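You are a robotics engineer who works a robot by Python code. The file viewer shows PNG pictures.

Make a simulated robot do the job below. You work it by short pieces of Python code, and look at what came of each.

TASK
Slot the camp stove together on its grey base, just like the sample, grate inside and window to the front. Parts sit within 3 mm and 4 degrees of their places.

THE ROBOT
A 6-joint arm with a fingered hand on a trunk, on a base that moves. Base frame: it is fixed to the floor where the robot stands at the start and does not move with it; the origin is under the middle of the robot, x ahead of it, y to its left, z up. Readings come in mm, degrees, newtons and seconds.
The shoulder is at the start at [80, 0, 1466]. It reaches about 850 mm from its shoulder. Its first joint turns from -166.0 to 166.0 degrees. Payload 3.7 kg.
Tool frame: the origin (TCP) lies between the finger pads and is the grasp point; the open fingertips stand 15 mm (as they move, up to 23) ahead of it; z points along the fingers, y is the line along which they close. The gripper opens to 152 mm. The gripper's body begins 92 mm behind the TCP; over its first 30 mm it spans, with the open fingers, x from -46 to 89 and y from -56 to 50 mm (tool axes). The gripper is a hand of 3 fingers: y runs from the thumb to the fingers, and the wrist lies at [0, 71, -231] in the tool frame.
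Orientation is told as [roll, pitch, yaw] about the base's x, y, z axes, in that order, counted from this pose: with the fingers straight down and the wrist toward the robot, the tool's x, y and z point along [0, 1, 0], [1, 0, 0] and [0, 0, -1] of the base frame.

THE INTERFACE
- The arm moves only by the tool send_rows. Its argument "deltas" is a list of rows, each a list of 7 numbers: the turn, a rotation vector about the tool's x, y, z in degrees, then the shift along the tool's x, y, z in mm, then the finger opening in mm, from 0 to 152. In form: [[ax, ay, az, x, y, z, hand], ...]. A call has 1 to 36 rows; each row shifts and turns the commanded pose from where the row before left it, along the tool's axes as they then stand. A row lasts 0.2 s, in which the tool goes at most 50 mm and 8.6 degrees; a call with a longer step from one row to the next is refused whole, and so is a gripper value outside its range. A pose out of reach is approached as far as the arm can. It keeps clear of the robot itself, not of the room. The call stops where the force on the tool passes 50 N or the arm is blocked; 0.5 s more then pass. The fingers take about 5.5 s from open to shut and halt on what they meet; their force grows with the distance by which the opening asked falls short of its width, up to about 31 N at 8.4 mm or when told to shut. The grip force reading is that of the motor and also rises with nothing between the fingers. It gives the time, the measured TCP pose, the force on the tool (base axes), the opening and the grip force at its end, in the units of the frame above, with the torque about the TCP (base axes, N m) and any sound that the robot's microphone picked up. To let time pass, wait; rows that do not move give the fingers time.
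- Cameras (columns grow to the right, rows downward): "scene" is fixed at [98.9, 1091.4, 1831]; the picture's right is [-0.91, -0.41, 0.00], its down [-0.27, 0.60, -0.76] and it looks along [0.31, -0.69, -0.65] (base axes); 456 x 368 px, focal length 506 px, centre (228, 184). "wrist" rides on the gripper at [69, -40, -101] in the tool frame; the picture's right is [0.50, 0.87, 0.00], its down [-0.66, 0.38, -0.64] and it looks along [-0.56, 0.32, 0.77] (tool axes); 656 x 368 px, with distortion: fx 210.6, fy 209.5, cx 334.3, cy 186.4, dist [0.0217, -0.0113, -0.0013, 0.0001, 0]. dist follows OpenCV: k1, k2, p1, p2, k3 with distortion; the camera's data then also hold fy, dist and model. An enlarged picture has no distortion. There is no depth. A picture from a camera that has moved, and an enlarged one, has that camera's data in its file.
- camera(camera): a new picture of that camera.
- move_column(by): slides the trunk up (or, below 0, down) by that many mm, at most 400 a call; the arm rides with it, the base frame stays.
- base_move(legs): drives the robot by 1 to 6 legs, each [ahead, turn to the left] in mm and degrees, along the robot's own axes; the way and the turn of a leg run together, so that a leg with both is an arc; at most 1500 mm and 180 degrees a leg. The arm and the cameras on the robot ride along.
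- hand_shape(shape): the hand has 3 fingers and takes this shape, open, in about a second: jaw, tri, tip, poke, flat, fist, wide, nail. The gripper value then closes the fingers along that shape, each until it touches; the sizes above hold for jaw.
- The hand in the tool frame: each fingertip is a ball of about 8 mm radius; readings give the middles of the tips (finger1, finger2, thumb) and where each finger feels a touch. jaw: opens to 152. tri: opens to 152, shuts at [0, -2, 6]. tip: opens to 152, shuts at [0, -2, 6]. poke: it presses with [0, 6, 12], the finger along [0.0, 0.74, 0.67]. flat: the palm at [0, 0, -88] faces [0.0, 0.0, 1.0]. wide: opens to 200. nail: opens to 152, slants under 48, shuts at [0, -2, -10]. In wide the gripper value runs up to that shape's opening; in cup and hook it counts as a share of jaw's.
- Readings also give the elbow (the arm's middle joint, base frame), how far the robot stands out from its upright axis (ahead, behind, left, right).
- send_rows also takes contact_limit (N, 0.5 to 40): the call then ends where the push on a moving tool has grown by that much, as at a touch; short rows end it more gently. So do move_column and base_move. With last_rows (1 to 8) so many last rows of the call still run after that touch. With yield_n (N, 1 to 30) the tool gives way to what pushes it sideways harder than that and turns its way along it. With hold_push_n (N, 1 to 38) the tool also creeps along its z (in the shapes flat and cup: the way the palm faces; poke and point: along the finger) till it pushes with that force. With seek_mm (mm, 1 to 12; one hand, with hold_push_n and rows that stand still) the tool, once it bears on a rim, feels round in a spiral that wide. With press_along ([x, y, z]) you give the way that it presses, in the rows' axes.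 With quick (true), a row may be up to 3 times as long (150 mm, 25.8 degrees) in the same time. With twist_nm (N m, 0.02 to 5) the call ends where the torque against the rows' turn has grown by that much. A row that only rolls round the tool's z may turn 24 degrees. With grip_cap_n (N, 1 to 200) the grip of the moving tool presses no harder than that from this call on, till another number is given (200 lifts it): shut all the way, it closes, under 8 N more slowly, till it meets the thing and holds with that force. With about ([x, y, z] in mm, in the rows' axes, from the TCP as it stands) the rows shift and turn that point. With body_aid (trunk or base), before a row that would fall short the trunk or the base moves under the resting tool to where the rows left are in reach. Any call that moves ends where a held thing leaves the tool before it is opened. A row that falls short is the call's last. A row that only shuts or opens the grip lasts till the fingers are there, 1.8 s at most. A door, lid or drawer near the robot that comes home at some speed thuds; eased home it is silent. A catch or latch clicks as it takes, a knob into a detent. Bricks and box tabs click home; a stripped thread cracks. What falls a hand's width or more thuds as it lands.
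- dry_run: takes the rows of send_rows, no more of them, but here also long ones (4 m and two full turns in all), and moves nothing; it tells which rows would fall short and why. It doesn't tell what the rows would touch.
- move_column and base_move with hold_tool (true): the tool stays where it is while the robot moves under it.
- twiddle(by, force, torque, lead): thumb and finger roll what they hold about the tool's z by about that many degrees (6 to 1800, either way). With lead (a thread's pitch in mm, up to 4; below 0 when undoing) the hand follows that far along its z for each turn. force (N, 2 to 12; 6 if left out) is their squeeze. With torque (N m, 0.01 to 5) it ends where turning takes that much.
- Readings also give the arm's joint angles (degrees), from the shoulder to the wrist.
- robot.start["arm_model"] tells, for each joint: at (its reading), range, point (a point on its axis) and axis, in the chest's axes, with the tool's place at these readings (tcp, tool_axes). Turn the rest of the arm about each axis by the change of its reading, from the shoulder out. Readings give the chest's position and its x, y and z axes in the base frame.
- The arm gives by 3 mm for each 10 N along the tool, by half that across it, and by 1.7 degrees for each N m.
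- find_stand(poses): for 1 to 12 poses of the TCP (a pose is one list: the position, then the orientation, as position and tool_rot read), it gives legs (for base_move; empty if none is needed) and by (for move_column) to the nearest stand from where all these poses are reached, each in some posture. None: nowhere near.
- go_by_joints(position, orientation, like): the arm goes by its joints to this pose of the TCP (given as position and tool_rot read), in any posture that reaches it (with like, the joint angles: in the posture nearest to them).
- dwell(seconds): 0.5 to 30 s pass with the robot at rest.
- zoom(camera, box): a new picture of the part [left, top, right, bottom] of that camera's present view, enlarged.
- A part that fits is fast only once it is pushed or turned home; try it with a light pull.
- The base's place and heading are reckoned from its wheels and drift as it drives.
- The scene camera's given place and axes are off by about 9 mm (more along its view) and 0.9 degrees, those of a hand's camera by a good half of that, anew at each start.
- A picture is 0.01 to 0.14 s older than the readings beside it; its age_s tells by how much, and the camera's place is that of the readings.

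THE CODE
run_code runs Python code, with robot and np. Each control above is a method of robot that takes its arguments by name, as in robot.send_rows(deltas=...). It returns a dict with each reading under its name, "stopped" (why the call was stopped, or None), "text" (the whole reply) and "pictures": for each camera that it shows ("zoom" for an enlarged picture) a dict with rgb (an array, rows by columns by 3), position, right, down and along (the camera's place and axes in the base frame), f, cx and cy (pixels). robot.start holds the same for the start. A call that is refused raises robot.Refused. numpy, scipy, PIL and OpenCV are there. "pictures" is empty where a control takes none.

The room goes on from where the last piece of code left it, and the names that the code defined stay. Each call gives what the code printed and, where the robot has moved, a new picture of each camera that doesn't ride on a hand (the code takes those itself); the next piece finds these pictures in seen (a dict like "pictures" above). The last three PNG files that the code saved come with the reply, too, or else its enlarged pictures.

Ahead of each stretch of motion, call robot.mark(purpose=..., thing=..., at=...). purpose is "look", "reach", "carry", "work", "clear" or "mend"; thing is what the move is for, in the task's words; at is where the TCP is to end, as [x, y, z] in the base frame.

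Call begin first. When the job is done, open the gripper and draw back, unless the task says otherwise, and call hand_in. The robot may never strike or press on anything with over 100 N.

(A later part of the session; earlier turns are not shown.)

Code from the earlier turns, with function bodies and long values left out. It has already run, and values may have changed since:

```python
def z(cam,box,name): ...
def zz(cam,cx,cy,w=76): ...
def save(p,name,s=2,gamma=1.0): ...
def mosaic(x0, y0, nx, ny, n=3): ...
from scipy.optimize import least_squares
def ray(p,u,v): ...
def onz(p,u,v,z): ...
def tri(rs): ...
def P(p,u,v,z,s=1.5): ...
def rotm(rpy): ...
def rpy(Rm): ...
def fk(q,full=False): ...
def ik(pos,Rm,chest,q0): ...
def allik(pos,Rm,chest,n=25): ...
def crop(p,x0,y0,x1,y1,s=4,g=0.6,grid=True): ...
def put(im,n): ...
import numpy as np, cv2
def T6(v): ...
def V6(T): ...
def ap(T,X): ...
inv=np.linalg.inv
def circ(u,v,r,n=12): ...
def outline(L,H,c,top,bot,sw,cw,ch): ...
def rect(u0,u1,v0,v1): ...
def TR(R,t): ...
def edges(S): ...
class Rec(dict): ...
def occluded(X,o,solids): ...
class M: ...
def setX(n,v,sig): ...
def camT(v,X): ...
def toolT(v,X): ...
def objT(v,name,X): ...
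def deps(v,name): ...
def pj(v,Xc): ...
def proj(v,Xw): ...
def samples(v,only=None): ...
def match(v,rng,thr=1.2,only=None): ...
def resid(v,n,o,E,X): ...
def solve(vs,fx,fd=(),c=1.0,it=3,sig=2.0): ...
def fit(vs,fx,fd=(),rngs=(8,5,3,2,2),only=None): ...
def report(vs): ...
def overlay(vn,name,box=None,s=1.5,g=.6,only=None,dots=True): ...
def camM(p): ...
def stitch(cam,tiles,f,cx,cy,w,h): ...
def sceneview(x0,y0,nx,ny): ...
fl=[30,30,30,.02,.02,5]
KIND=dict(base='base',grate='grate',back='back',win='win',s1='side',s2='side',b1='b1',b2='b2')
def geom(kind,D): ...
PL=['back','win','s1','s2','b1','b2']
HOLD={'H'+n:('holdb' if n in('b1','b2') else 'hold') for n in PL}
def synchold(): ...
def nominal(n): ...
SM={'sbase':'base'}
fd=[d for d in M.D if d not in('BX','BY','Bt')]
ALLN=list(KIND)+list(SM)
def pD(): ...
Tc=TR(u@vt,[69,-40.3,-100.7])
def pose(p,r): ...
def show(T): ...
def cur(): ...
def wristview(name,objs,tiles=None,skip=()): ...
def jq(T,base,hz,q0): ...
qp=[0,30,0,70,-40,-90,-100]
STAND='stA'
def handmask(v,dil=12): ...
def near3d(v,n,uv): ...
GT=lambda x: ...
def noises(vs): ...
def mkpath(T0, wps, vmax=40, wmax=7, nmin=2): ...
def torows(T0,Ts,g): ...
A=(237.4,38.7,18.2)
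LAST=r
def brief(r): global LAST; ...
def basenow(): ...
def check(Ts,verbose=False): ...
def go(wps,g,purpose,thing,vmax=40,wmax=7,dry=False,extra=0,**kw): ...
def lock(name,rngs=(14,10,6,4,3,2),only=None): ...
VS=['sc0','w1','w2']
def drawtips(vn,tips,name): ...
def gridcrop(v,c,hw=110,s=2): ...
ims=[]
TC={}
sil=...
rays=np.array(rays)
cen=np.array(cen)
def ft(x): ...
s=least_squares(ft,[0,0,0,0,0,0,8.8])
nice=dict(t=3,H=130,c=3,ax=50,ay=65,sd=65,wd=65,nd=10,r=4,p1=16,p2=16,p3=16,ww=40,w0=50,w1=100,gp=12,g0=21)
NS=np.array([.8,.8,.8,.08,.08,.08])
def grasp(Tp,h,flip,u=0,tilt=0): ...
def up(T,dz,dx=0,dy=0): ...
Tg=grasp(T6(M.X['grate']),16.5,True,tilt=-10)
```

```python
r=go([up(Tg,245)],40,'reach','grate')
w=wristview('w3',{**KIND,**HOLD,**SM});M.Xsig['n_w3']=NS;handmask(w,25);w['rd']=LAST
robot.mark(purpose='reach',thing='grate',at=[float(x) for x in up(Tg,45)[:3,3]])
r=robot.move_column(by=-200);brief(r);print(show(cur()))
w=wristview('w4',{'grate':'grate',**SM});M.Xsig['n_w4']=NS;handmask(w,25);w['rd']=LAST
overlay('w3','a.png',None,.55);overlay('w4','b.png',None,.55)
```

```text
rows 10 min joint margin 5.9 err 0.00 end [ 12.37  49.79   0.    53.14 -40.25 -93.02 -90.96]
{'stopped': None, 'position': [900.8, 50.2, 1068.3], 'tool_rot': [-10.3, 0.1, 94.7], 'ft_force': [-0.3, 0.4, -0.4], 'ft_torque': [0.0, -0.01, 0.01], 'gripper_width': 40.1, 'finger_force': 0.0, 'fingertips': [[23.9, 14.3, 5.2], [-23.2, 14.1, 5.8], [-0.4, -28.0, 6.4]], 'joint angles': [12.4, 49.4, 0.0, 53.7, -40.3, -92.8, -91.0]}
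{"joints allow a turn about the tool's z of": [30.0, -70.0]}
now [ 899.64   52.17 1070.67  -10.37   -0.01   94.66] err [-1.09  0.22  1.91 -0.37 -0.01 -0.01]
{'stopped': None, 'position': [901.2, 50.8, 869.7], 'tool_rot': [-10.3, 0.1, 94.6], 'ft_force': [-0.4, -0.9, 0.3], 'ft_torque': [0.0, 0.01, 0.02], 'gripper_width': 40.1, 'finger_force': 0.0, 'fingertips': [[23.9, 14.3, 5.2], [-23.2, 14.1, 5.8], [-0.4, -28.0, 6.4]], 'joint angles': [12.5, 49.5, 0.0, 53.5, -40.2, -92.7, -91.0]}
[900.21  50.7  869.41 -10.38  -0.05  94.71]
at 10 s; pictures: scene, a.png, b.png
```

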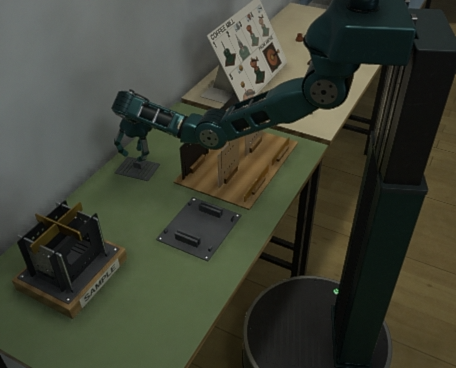

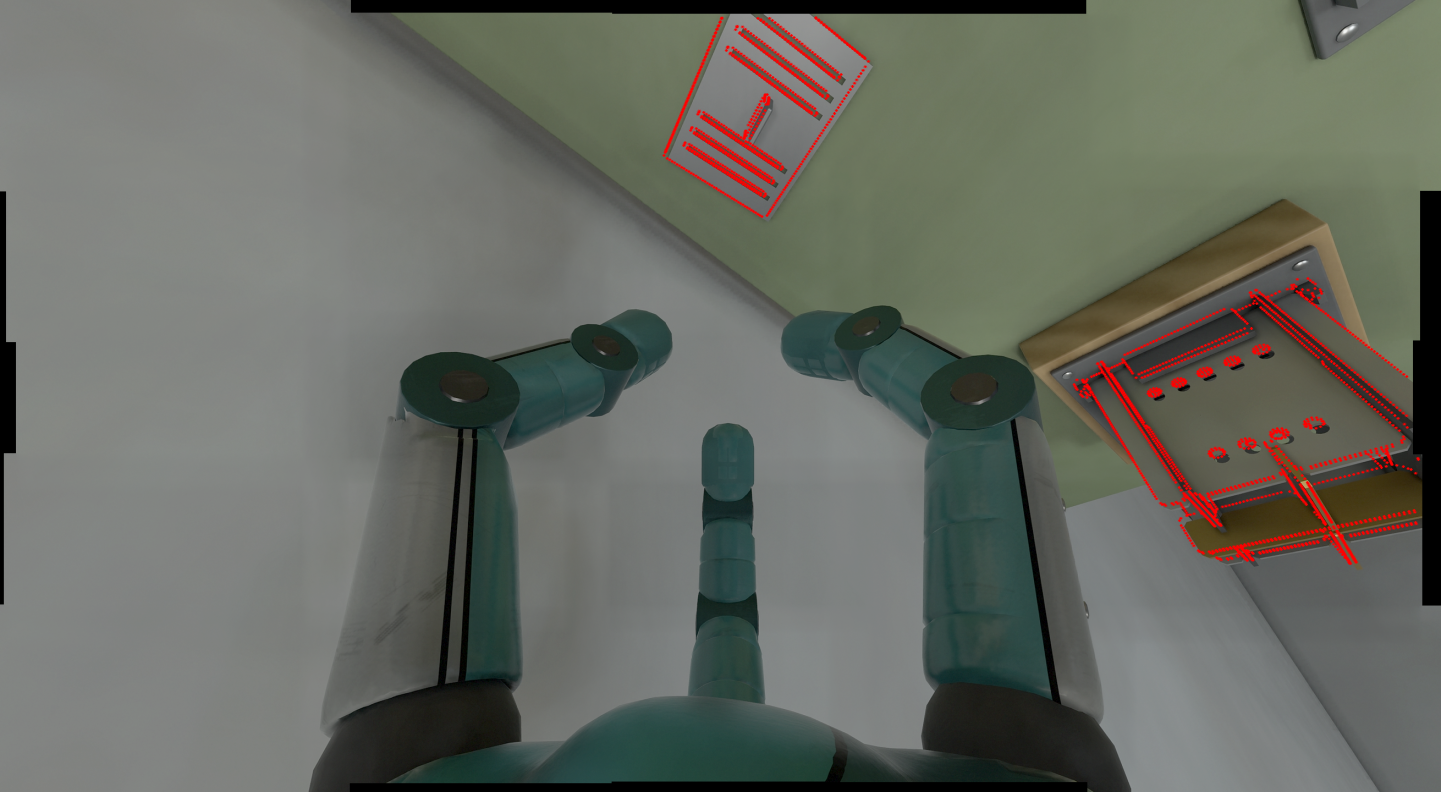

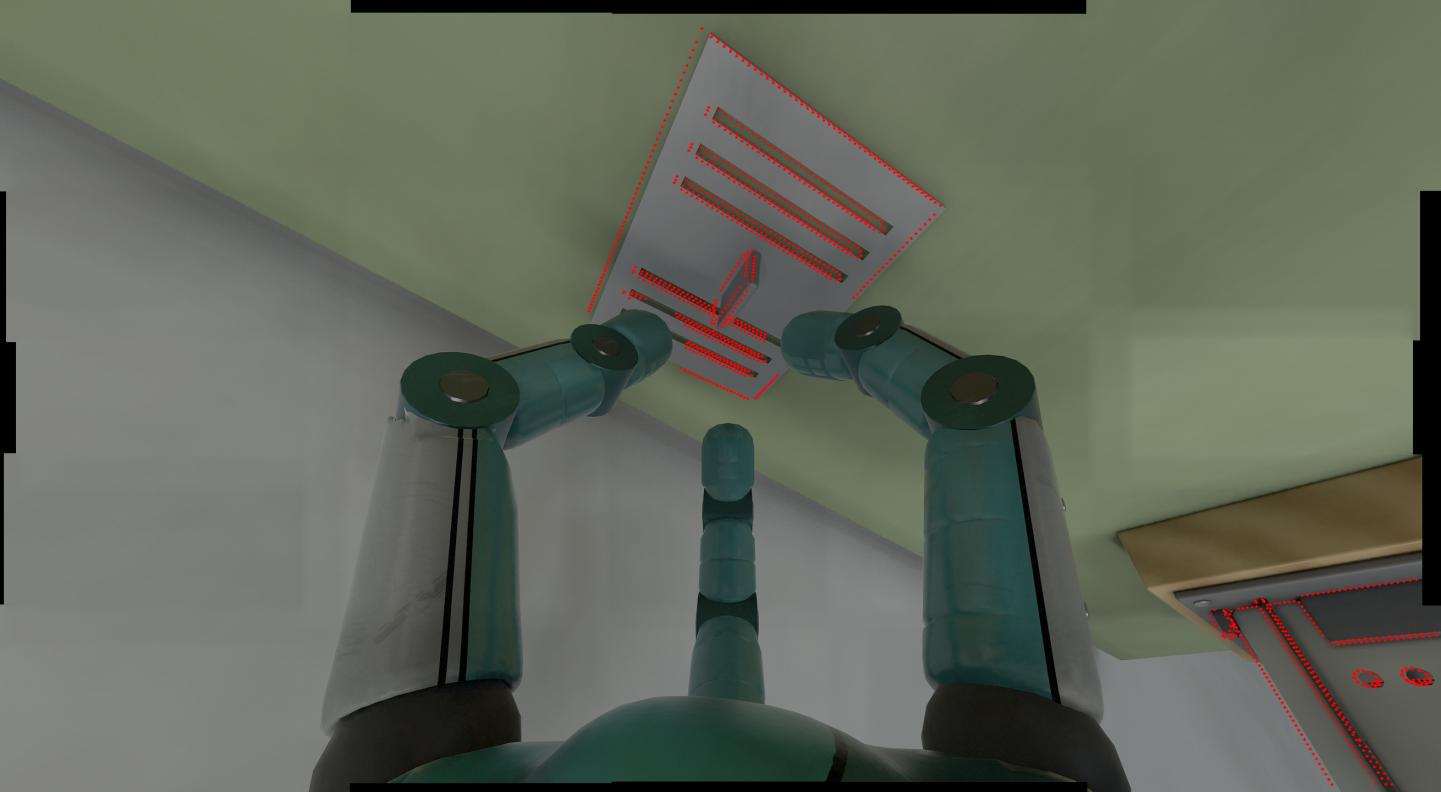

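```python
def coarse(vn,names,R=25):
    # 2D shift of the model's edges that best meets the picture's gradients
    v=M.views[vn];S=samples(v,names);uv=np.concatenate([s['uv'] for s in S.values()]);nn=np.concatenate([s['n'] for s in S.values()])
    g=cv2.GaussianBlur((255*(v['rgb']/255.)**.6).astype(np.float32),(0,0),1.3);gx=cv2.Sobel(g,-1,1,0)/8;gy=cv2.Sobel(g,-1,0,1)/8;best=(0,0,0);h,w=g.shape[:2]
    for dx in range(-R,R+1):
        for dy in range(-R,R+1):
            i=np.clip((uv[:,1]+dy).astype(int),0,h-1);j=np.clip((uv[:,0]+dx).astype(int),0,w-1)
            sc=np.minimum(np.abs(gx[i,j]*nn[:,:1]+gy[i,j]*nn[:,1:]).mean(1),4).mean()
            if sc>best[0]: best=(sc,dx,dy)
    v.setdefault('obs',{})
    for n,s in S.items(): v['obs'][n]=dict(ei=s['ei'],fr=s['fr'],n=s['n'],m=s['uv']+best[1:],w=np.ones(len(s['ei']))*.1,tot=len(s['ei']))
    print('coarse',vn,list(names)[:2],best)
for vn in('w3','w4'):
    coarse(vn,['grate']);coarse(vn,SM);solve([vn],['n_'+vn],c=20);lock(vn,(6,4,3,2))
VS=['sc0','w1','w2','w3','w4']
for n in PL+['grate']: M.X0['sm_'+n]=np.array(nominal(n),float)
fit(VS,ALLN+['cs','cw']+noises(VS),fd,rngs=(4,3,2,2));report(VS);pD()
for n in ALLN+['cs','cw']+noises(VS): print(n,M.X[n],M.sd[n])
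for vn in VS[1:]: print(vn,show(toolT(M.views[vn],M.X)))
overlay('w4','a.png','auto',only=['grate']);overlay('w3','b.png','auto',only=SM)
```

```text
coarse w3 ['grate'] (np.float64(3.735557203299243), 6, 8)
coarse w3 ['sbase', 'sm_back'] (np.float64(3.139670348883737), 10, 10)
w3 offset [-0.09 -2.67  1.73  0.21  0.14 -0.04] [0.14 0.13 0.18 0.03 0.03 0.01]
coarse w4 ['grate'] (np.float64(3.078537499621893), 9, 1)
coarse w4 ['sbase', 'sm_back'] (np.float64(3.2688516334672113), 7, -1)
w4 offset [-0.56 -2.21 -1.47  0.2   0.12  0.1 ] [0.06 0.04 0.1  0.02 0.06 0.01]
sc0 base:564/576 0.20 grate:879/959 0.14 back:630/650 0.21 win:676/691 0.22 s1:542/547 0.16 s2:532/535 0.16 b1:234/239 0.11 b2:186/205 0.11 sbase:169/179 0.48 sm_back:380/385 0.12 sm_win:685/709 0.15 sm_s1:359/365 0.32 sm_s2:311/318 0.30 sm_b1:249/249 0.21 sm_b2:205/205 0.34 sm_grate:218/236 0.28
w1 grate:83/83 0.18 back:236/246 0.14 win:584/600 0.09 s2:387/398 0.13
w2 base:273/281 0.20 grate:258/311 0.12 back:619/654 0.09 win:686/714 0.06 s1:345/348 0.12
w3 base:5/5 0.09 grate:899/916 0.12 sbase:169/171 0.16 sm_back:280/301 0.10 sm_win:172/177 0.09 sm_s1:146/147 0.11 sm_s2:434/438 0.10 sm_b1:211/217 0.14 sm_b2:162/162 0.11 sm_grate:37/37 0.20
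w4 grate:835/849 0.09 sbase:86/89 0.39 sm_back:103/116 0.12 sm_s2:99/100 0.10 sm_grate:25/25 0.24
t=3.04 H=129.43 c=2.99 sL=135.45 wL=165.13 ax=49.79 ay=64.68 sd=64.92 wd=64.84 nd=10.02 sw=4.13 cw=3.50 ch=3.49 r=3.96 p1=15.93 h1=103.45 p2=15.93 h2=39.73 p3=15.91 h3=16.01 h4=103.48 ww=39.82 w0=49.78 w1=99.69 b1L=169.29 b2L=139.41 bH=29.92 bc=3.11 bd=14.22 bn=5.75 bcw=3.43 bch=3.65 gL=121.49 gW=91.66 g0=20.89 gp=11.94 gs=3.87 gl=71.49 gt=2.90 tL=25.37 tH=24.47 tt=3.22 BX=166.00 BY=197.00 Bt=4.00 rg=3.37 rw=8.31 rH=23.60 rc=1.88 rch=6.69 rL=71.47 kx=68.47 kw=7.10 kH=13.50 kc=3.19 kch=4.71 kL=11.92
base [592.79 206.65 806.75  -0.     0.    -3.56] [0.82 0.6  0.77 0.02 0.02 0.14]
grate [900.99  51.32 800.62   0.     0.     4.89] [0.64 0.83 0.76 0.02 0.02 0.14]
back [727.66 -31.05 808.39   0.03   0.01 -93.53] [0.6  0.6  0.76 0.05 0.04 0.13]
win [ 716.28 -214.84  808.51    1.34    0.01  -93.53] [0.72 0.6  0.76 0.05 0.04 0.13]
s1 [608.12 -28.63 808.51   0.01   0.   -93.53] [0.6  0.58 0.76 0.05 0.05 0.13]
s2 [ 597.08 -207.44  808.47    0.03    0.    -93.54] [0.71 0.57 0.78 0.06 0.04 0.14]
b1 [509.25 -17.85 808.2    0.26  -0.   -93.54] [2.1  5.34 4.98 0.47 0.05 0.17]
b2 [ 497.95 -201.93  807.94    0.26   -0.    -93.52] [2.83 8.61 6.91 0.65 0.05 0.19]
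sbase [819.96 491.76 846.55  -0.     0.    -3.57] [1.35 0.75 0.78 0.02 0.02 0.13]
sm_back [ 49.77  -0.    -0.    -0.     0.   -90.  ] [0.02 0.02 0.02 0.01 0.01 0.01]
sm_win [-49.76  -0.     0.    -0.     0.   -90.  ] [0.02 0.02 0.02 0.01 0.01 0.01]
sm_s1 [ 0.   64.58 -0.   -0.    0.   -0.  ] [0.02 0.02 0.02 0.01 0.01 0.01]
sm_s2 [ -0.01 -64.57   0.     0.    -0.     0.  ] [0.02 0.02 0.02 0.01 0.01 0.01]
sm_b1 [ -0.     0.   113.74  -0.     0.   -90.  ] [0.02 0.02 0.16 0.01 0.01 0.01]
sm_b2 [ -0.     0.   114.05  -0.     0.     0.  ] [0.02 0.02 0.14 0.01 0.01 0.01]
sm_grate [  0.     0.    24.04   0.     0.   -90.  ] [0.02 0.02 0.12 0.01 0.01 0.01]
cs [ 11.9   -7.51 -10.44  -0.08  -0.88  -0.05] [3.03 1.06 0.92 0.03 0.1  0.09]
cw [ 2.23 -1.23 -3.91  0.35  0.16 -0.2 ] [0.45 0.48 0.64 0.05 0.1  0.1 ]
n_w1 [ 1.17  0.79 -0.21  0.01  0.01 -0.01] [0.63 0.58 0.45 0.05 0.05 0.05]
n_w2 [-0.3  -0.5   0.07 -0.07 -0.08  0.01] [0.47 0.43 0.43 0.05 0.05 0.04]
n_w3 [ 0.49 -0.65  1.3   0.05  0.05 -0.05] [0.48 0.51 0.46 0.05 0.05 0.04]
n_w4 [-0.05 -0.08 -1.13 -0.    0.    0.05] [0.48 0.5  0.43 0.05 0.06 0.04]
w1 [ 579.54 -337.91 1012.92   -0.04    0.09   18.23]
w2 [ 713.36 -185.69 1051.51   -0.12    0.03   68.02]
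w3 [ 899.44   51.5  1069.3   -10.32    0.05   94.69]
w4 [900.06  50.6  870.53 -10.38  -0.06  94.66]
at 10 s; pictures: a.png, b.png
```

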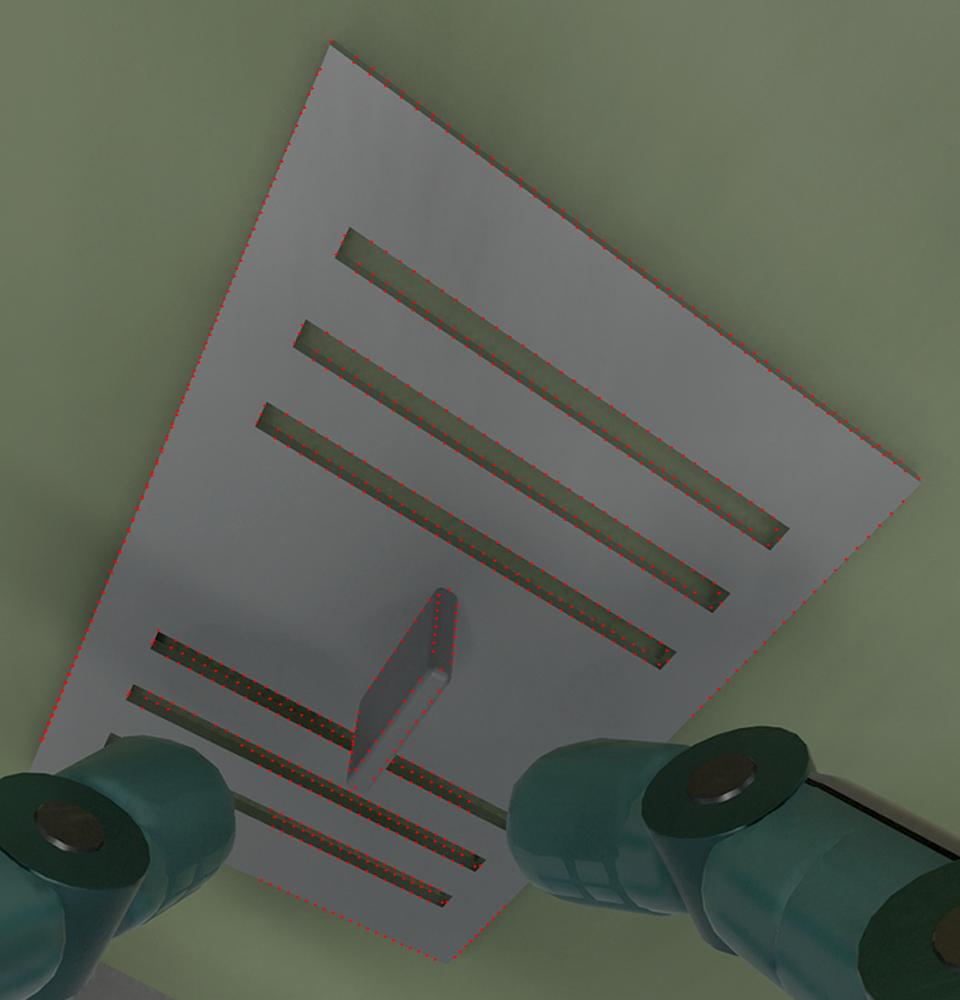

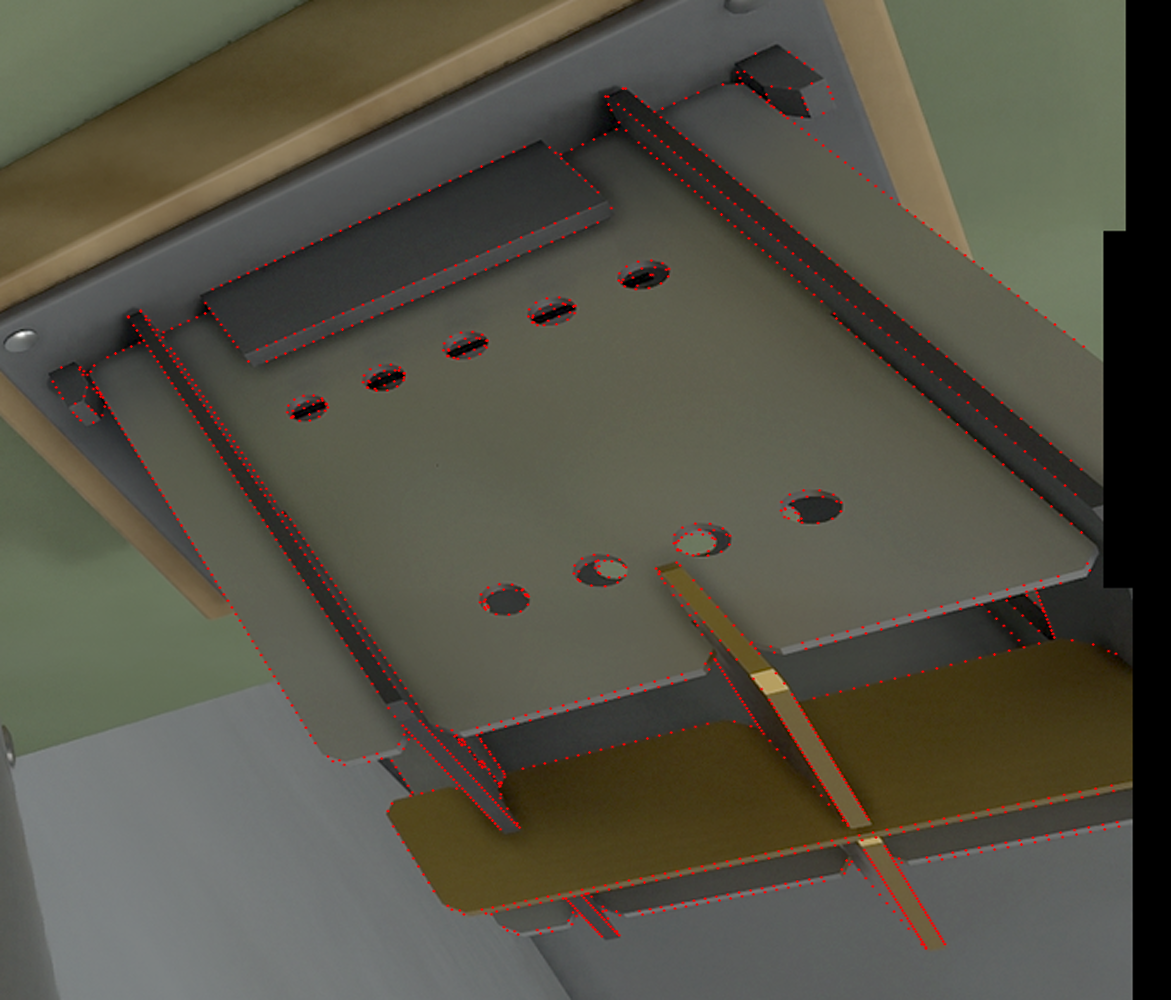

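```python
M.Dsig.update({k:.03 for k in('H','ax','ay','ww','w0','w1')});M.Dsig.update(p1=.02,p2=.02,p3=.02);M.D0['tt']=3.8
solve(VS,ALLN+['cs','cw']+noises(VS),fd,it=2)
for n in PL+['grate']: M.X0['sm_'+n]=np.array(nominal(n),float)
solve(VS,ALLN+['cs','cw']+noises(VS),fd,it=3);pD()
for n in ['base','grate','cs','cw']+noises(VS): print(n,M.X[n],M.sd[n])
def go(wps,g,purpose,thing,T0=None,vmax=40,wmax=7,dry=False,extra=0,**kw):
    global CMD
    if T0 is None: T0=CMD
    Ts=mkpath(T0,wps,vmax,wmax);Ts+=[Ts[-1]]*extra
    if callable(g): g=np.array([g(i) for i in range(len(Ts))])
    rows=torows(T0,Ts,g);Si=inv(T6(M.X[STAND]));e=check([Si@T for T in Ts],dry)
    d=robot.dry_run(deltas=rows)['text']
    if dry or e>.5 or not d.startswith('every row is in reach'): print(d);return None
    robot.mark(purpose=purpose,thing=thing,at=[float(x) for x in (Si@wps[-1])[:3,3]])
    r=robot.send_rows(deltas=rows,**kw);brief(r);T=T6(M.X[STAND])@cur();print('now',show(T),'err',show(T)-show(wps[-1]))
    CMD=wps[-1] if r['stopped'] is None else T
    return r
def here(vn): return toolT(M.views[vn],M.X)
CT=[(x,y,x+150,y+84) for x in np.linspace(126.5,379.5,3) for y in (0,71,142)]
def look(name,objs,tiles=None,dil=20):
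    w=wristview(name,objs,tiles);M.Xsig['n_'+name]=NS;handmask(w,dil);w['rd']=LAST;w['cmd']=CMD;return w
Tg=grasp(T6(M.X['grate']),16.5,True,tilt=-10);print(show(Tg),show(here('w4')))
r=go([Tg],22,'reach','grate',T0=here('w4'),vmax=15)
look('w5',{'grate':'grate'},CT);coarse('w5',['grate']);solve(['w5'],['n_w5'],c=20);lock('w5',(4,3,2));print(show(here('w5'))-show(Tg))
overlay('w5','a.png','auto')
```

```text
t=3.05 H=130.00 c=3.00 sL=136.04 wL=165.90 ax=50.00 ay=64.99 sd=65.01 wd=65.01 nd=10.03 sw=4.14 cw=3.50 ch=3.50 r=3.98 p1=16.00 h1=103.91 p2=16.00 h2=39.91 p3=16.00 h3=16.08 h4=103.95 ww=40.00 w0=50.00 w1=100.00 b1L=170.07 b2L=140.04 bH=30.06 bc=3.13 bd=14.28 bn=5.70 bcw=3.41 bch=3.69 gL=122.01 gW=92.08 g0=20.98 gp=12.00 gs=3.90 gl=71.82 gt=2.91 tL=25.25 tH=24.68 tt=3.43 BX=166.00 BY=197.00 Bt=4.00 rg=3.35 rw=8.36 rH=23.70 rc=1.90 rch=6.66 rL=71.79 kx=68.76 kw=7.16 kH=13.54 kc=3.22 kch=4.73 kL=11.99
base [592.69 207.95 805.32  -0.     0.    -3.56] [0.82 0.59 0.76 0.02 0.02 0.14]
grate [902.29  51.89 799.14   0.    -0.     4.89] [0.63 0.83 0.74 0.02 0.02 0.14]
cs [ 11.93  -6.22 -16.99  -0.08  -0.88  -0.05] [3.03 1.03 0.78 0.03 0.1  0.09]
cw [ 1.94 -1.09 -3.52  0.35  0.16 -0.2 ] [0.45 0.48 0.64 0.05 0.1  0.1 ]
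n_w1 [ 0.88  0.17 -0.37  0.01  0.01 -0.02] [0.63 0.57 0.45 0.05 0.05 0.05]
n_w2 [-0.13 -0.89 -0.24 -0.07 -0.07  0.01] [0.47 0.43 0.43 0.05 0.05 0.04]
n_w3 [ 0.06 -0.33  1.19  0.05  0.04 -0.04] [0.48 0.51 0.45 0.05 0.05 0.04]
n_w4 [-0.39  0.26 -0.39 -0.01  0.01  0.05] [0.48 0.5  0.43 0.05 0.06 0.04]
[900.98  54.99 821.55 -10.    -0.    94.89] [900.5   50.98 869.87 -10.37  -0.06  94.66]
rows 6 min joint margin 22.9 err 0.00 end [ 12.    50.31   0.    41.39 -40.43 -84.54 -83.58]
{'stopped': None, 'position': [901.7, 55.4, 820.5], 'tool_rot': [-9.9, -0.2, 94.8], 'ft_force': [-0.2, 2.1, 1.3], 'ft_torque': [0.02, 0.02, 0.03], 'gripper_width': 23.1, 'finger_force': 0.2, 'fingertips': [[14.8, 8.9, 6.1], [-16.8, 9.1, 5.3], [-0.1, -20.6, 5.9]], 'joint angles': [12.1, 50.2, 0.0, 41.6, -40.3, -84.8, -83.8]}
{'touch': [[16.8, 4.0, 15.0], None, None], "joints allow a turn about the tool's z of": [10.0, -70.0]}
now [900.49  56.78 821.68  -9.97  -0.17  94.82] err [-0.5   1.79  0.13  0.03 -0.17 -0.07]
coarse w5 ['grate'] (np.float64(3.1362194972809836), 5, 5)
w5 offset [ 0.27 -1.05  0.07 -0.03  0.08  0.06] [0.02 0.05 0.08 0.11 0.08 0.04]
[-0.66  0.72  0.02  0.11 -0.21 -0.13]
at 12 s; pictures: scene, a.png
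```

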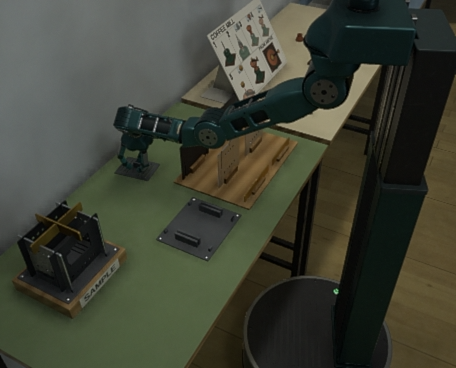

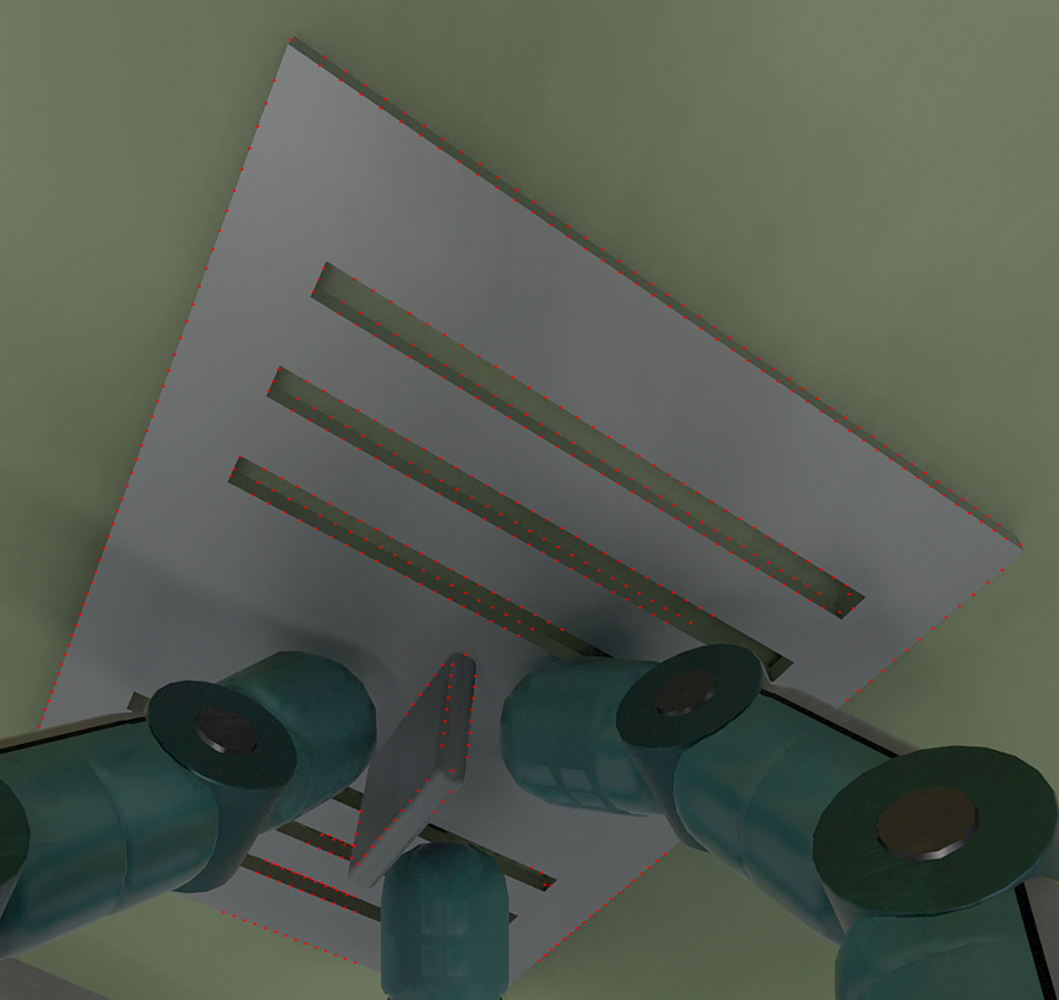

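```python
def grip(g,purpose,thing,T=None,T0=None,n=1,**kw):
    global CMD
    rows=[]
    if T is not None: rows=torows(T0 if T0 is not None else CMD,[T],LASTG);CMD=T
    rows+=[[0,0,0,0,0,0,g]]*n
    robot.mark(purpose=purpose,thing=thing,at=[float(x) for x in (inv(T6(M.X[STAND]))@CMD)[:3,3]])
    r=robot.send_rows(deltas=rows,**kw);brief(r);return r
LASTG=22
r=grip(0,'reach','grate',up(Tg,2),here('w5'),n=2)
look('w6',{'grate':'grate'},CT);coarse('w6',['grate']);solve(['w6'],['n_w6'],c=20);lock('w6',(4,3,2));print(show(here('w6'))-show(Tg));report(['w6'])
overlay('w6','a.png','auto')
```

```text
{'stopped': None, 'position': [901.0, 55.0, 821.2], 'tool_rot': [-9.8, -0.2, 94.7], 'ft_force': [-0.3, 0.0, 0.0], 'ft_torque': [0.02, 0.0, 0.06], 'gripper_width': 6.5, 'finger_force': 31.1, 'fingertips': [[4.8, 3.3, 4.1], [-5.9, 2.6, 5.0], [0.2, -10.6, 4.2]], 'joint angles': [12.2, 50.2, 0.0, 41.9, -40.2, -85.0, -84.0]}
{'mean force': [0.28, 0.5, -0.01], 'touch': [None, None, [0.0, -6.0, 5.1]], "joints allow a turn about the tool's z of": [10.0, -70.0]}
coarse w6 ['grate'] (np.float64(1.8431906136136529), 4, -4)
w6 offset [-0.83 -0.37 -0.12 -0.12  0.09 -0.97] [0.03 0.06 0.09 0.13 0.09 0.04]
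[ 0.33 -0.15  0.17  0.25 -0.09  0.77]
w6 grate:452/496 0.15
at 14 s; pictures: scene, a.png
```

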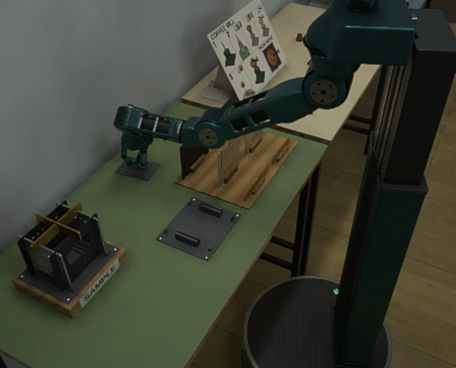

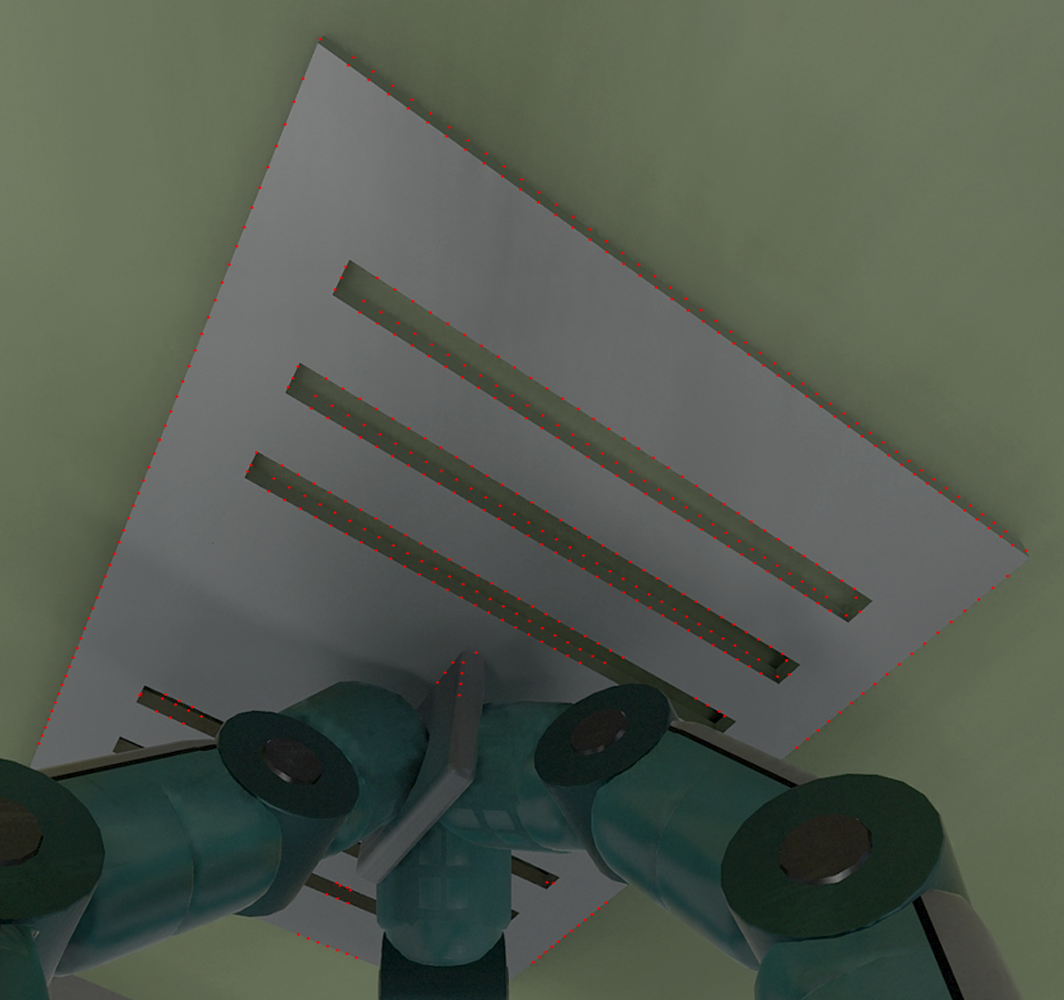

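```python
def column(by,purpose,thing,**kw):
    global CMD
    CMD=up(CMD,by);robot.mark(purpose=purpose,thing=thing,at=[float(x) for x in (inv(T6(M.X[STAND]))@CMD)[:3,3]])
    r=robot.move_column(by=by,**kw);brief(r);print(show(T6(M.X[STAND])@cur())-show(CMD));return r
FL=T6([0,0,0,180,0,0])
def inhand(n,Ttool,Tobj): setX(n,V6(inv(Ttool@FL)@Tobj),[5,5,5,5,5,5])
inhand('h_g',here('w6'),T6(M.X['grate']));print(M.X['h_g'])
r=column(200,'carry','grate')
look('w7',{'h_g':'grate'},CT);fit(['w7'],['h_g'],rngs=(10,6,4,2));print(M.X['h_g'],M.sd['h_g'],V6(objT(M.views['w7'],'h_g',M.X)));report(['w7'])
overlay('w7','a.png','auto')
```

```text
[  3.15   3.07 -22.37  -0.23   9.75 179.21]
{'stopped': 'the held thing left the tool; the commanded pose is now the measured one', 'position': [902.7, 53.0, 966.4], 'tool_rot': [-9.8, -0.2, 94.8], 'ft_force': [0.5, -0.8, 0.6], 'ft_torque': [-0.02, -0.02, -0.02], 'gripper_width': 6.3, 'finger_force': 31.0, 'fingertips': [[4.8, 3.0, 3.1], [-5.9, 2.6, 5.0], [0.1, -5.8, 3.8]], 'joint angles': [12.2, 50.1, 0.0, 44.1, -40.1, -86.5, -85.4]}
{'heard': 'thud'}
[ -0.31   0.35 -56.65   0.16  -0.17  -0.16]
[  2.25   2.02 -23.1    0.59  10.05 179.39] [0.44 0.56 1.12 2.37 0.89 0.78] [902.49  53.55 943.77   0.87   0.19   4.13]
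w7 h_g:54/509 0.19
at 17 s; pictures: scene, a.png
```

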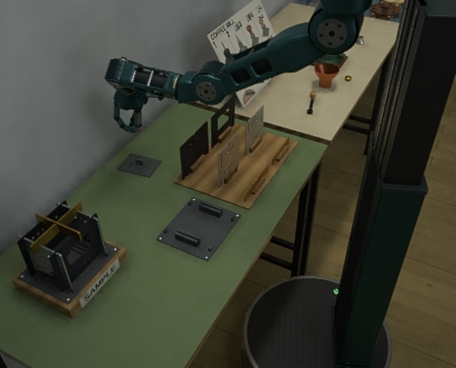

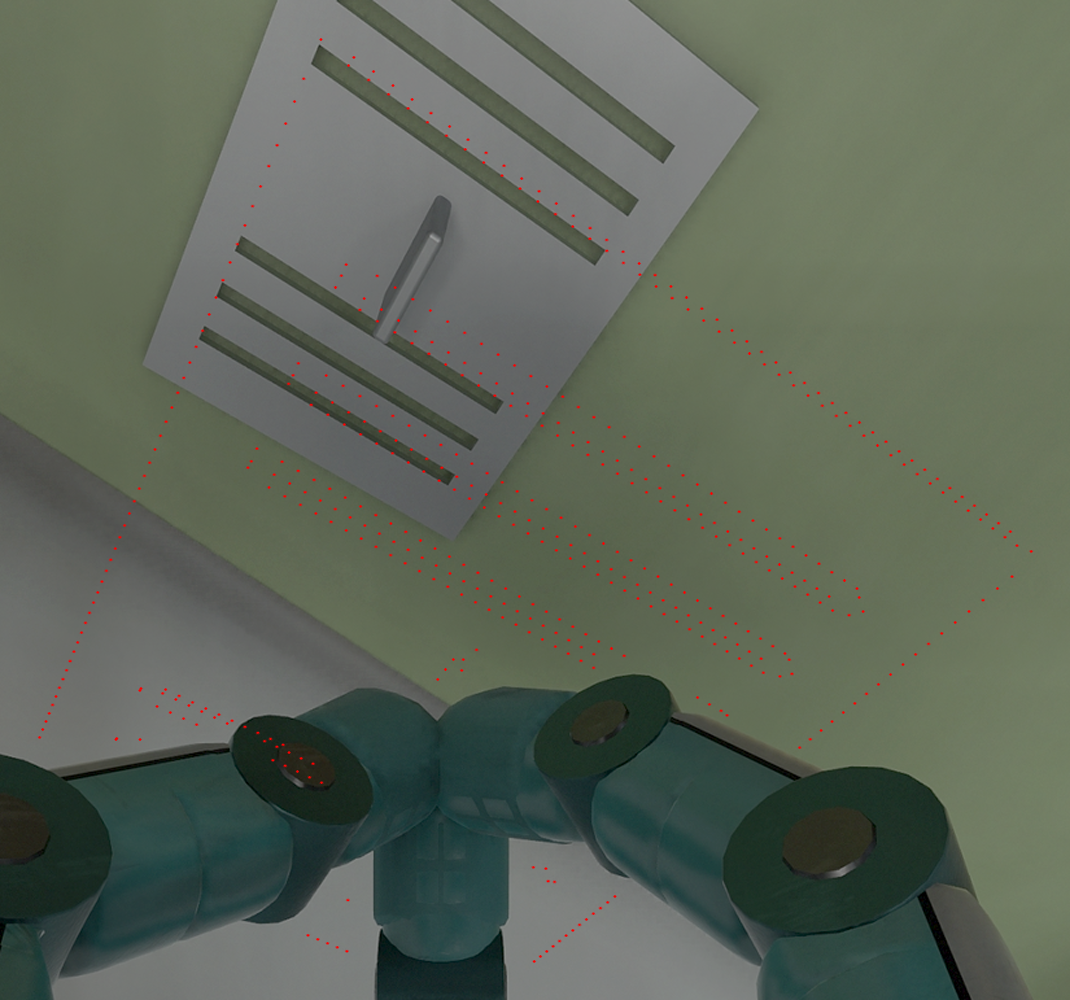

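```python
def tipsim(vn,box=(1000,480,1660,900),s=2):
    v=M.views[vn];im=crop(v,*box,s,.45).copy();Ci=inv(v['Tc']@T6(M.X['cw']))
    for t in v['rd']['fingertips']:
        c=ap(Ci,np.array(t));d=np.linalg.norm(c);e=c/d;a=np.cross(e,[0,1,0]);a/=np.linalg.norm(a);b=np.cross(e,a);rr=8*d/np.sqrt(d*d-64)
        for th in np.arange(36)*np.pi/18:
            u=(pj(v,c+rr*(a*np.cos(th)+b*np.sin(th)))-box[:2])*s;cv2.circle(im,(int((u[0]-.5)*16),int((u[1]-.5)*16)),14,(255,0,0),-1,cv2.LINE_AA,4)
    return im
put(tipsim('w5'),'a.png');put(tipsim('w6'),'b.png');put(tipsim('w7'),'c.png')
print(M.views['w6']['rd']['text']);print(LAST['text'])
```

```text
t: 13.8
position: [901.0, 55.0, 821.2]
tool_rot: [-9.8, -0.2, 94.7]
ft_force: [-0.3, 0.0, 0.0]
mean force: [0.28, 0.5, -0.01]
ft_torque: [0.02, 0.0, 0.06]
gripper_width: 6.5
finger_force: 31.1
shape: jaw
fingertips: [[4.8, 3.3, 4.1], [-5.9, 2.6, 5.0], [0.2, -10.6, 4.2]]
touch: [-, -, [0.0, -6.0, 5.1]]
joint angles: [12.2, 50.2, 0.0, 41.9, -40.2, -85.0, -84.0]
elbow: [597.8, 95.5, 1076.1]
joints allow a turn about the tool's z of: [10.0, -70.0]
trunk travel left (down, up): [-626.0, 214.0]
robot x, y, heading: [235.4, 38.7, 18.0]
stands out: [683.0, 268.0, 304.0, 304.0]
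chest position: [235.1, 37.1, 1266.9]
chest axes: [[0.9496, 0.3134, -0.0002], [-0.3134, 0.9496, 0.0], [0.0002, 0.0, 1.0]]
t: 16.4
position: [902.7, 53.0, 966.4]
tool_rot: [-9.8, -0.2, 94.8]
ft_force: [0.5, -0.8, 0.6]
ft_torque: [-0.02, -0.02, -0.02]
gripper_width: 6.3
finger_force: 31.0
shape: jaw
fingertips: [[4.8, 3.0, 3.1], [-5.9, 2.6, 5.0], [0.1, -5.8, 3.8]]
joint angles: [12.2, 50.1, 0.0, 44.1, -40.1, -86.5, -85.4]
elbow: [593.9, 92.5, 1210.6]
trunk travel left (down, up): [-763.0, 77.0]
robot x, y, heading: [235.4, 38.7, 18.0]
stands out: [684.0, 268.0, 304.0, 304.0]
chest position: [235.6, 38.6, 1402.7]
chest axes: [[0.9496, 0.3134, -0.0007], [-0.3134, 0.9496, 0.0002], [0.0008, 0.0001, 1.0]]
heard: thud
stopped: the held thing left the tool; the commanded pose is now the measured one
at 17 s; pictures: a.png, b.png, c.png
```

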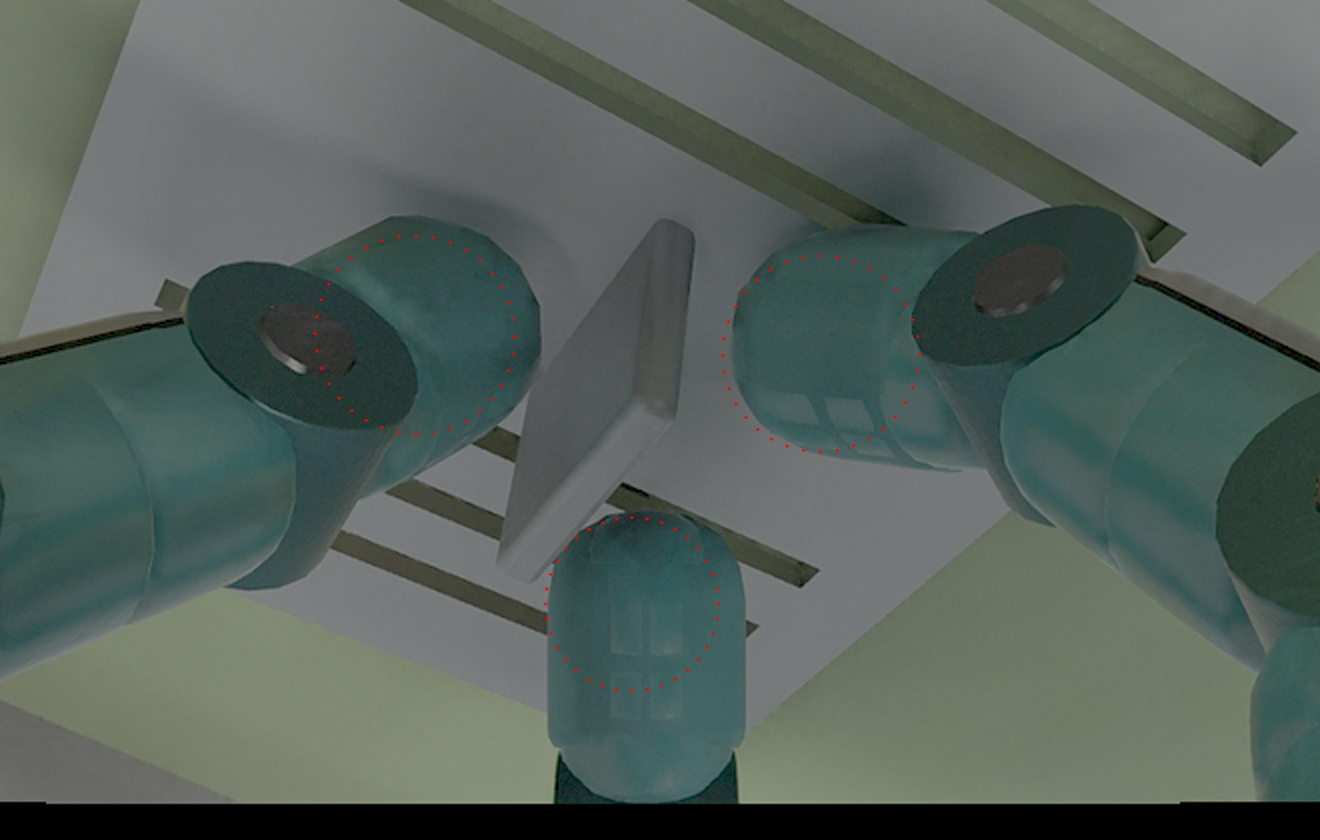

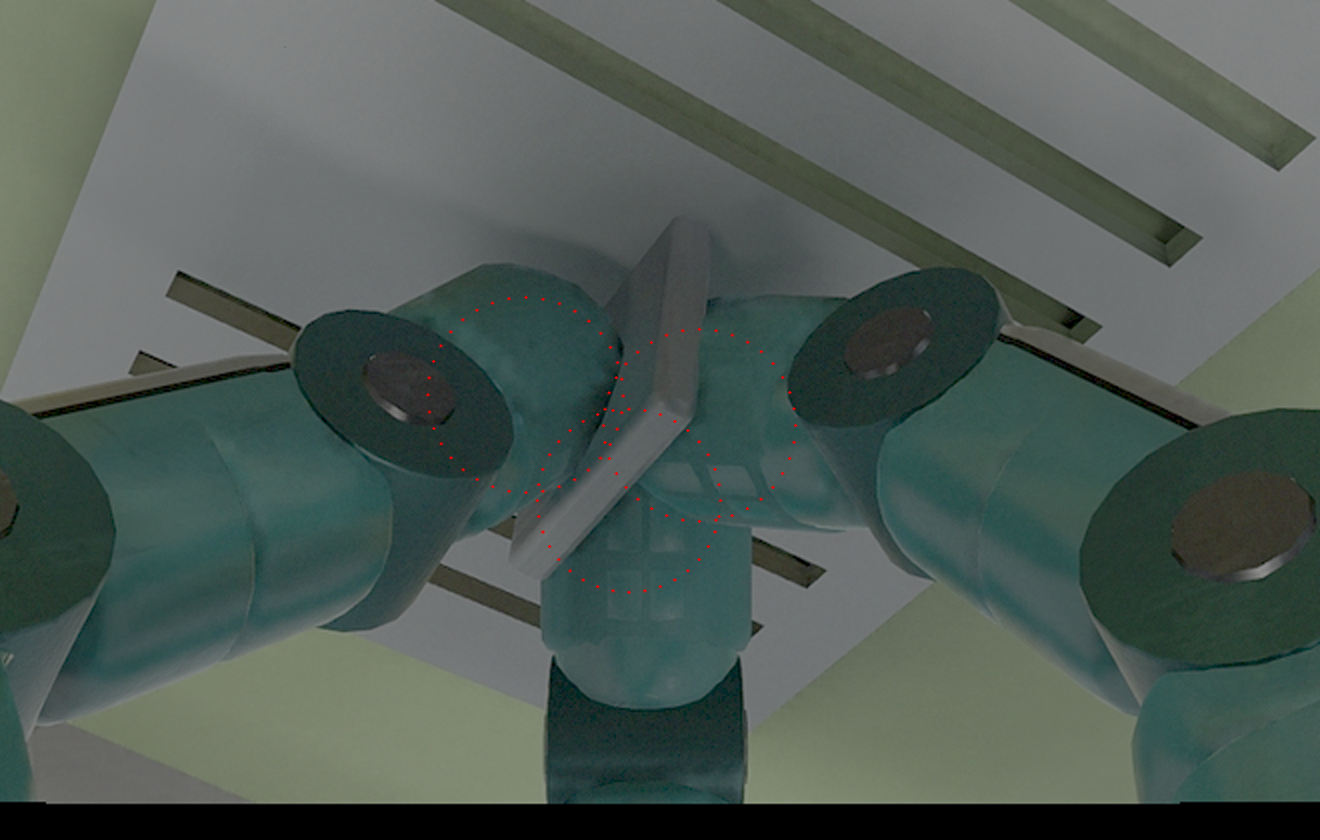

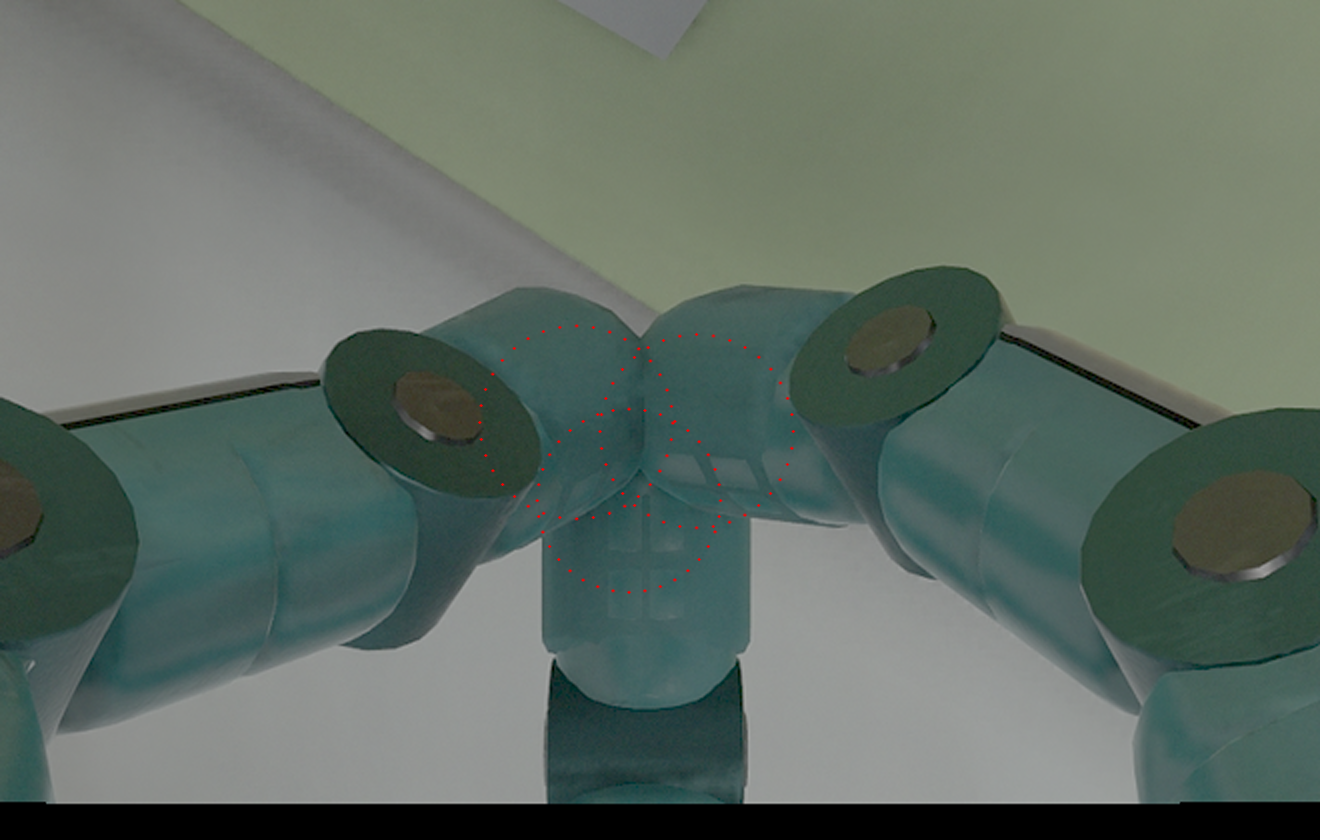

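```python
g_old=M.X['grate'].copy();setX('grate2',g_old,fl);M.Xsig['grate2'][2]=.1
w=M.views['w7'];w['objs']={'grate2':'grate'};w['obs']={}
sv1=sceneview(100,135,1,1);sv1['objs']={'grate2':'grate'};M.views['sc1']=sv1
coarse('sc1',['grate2'],30);solve(['sc1'],['grate2'],c=20);fit(['sc1'],['grate2'],rngs=(6,5,4,3,2,2));print(g_old,M.X['grate2'])
coarse('w7',['grate2'],15);solve(['w7'],['n_w7'],c=20);lock('w7',(4,3,2));report(['sc1','w7'])
overlay('sc1','a.png','auto');overlay('w7','b.png','auto')
print(show(M.views['w6']['tool']),show(M.views['w5']['tool']))
```

```text
coarse sc1 ['grate2'] (np.float64(3.508971216414124), 13, -20)
[902.29  51.89 799.14   0.    -0.     4.89] [905.21  34.15 799.15   0.    -0.     3.87]
coarse w7 ['grate2'] (np.float64(3.46928098288884), 2, -1)
w7 offset [-0.37 -0.53 -1.08  0.06  0.06 -0.01] [0.39 0.54 0.19 0.18 0.14 0.05]
sc1 grate2:934/965 0.17
w7 grate2:827/890 0.08
[900.49  55.14 821.47  -9.84  -0.14  94.69] [900.49  56.78 821.68  -9.97  -0.17  94.82]
at 17 s; pictures: a.png, b.png
```

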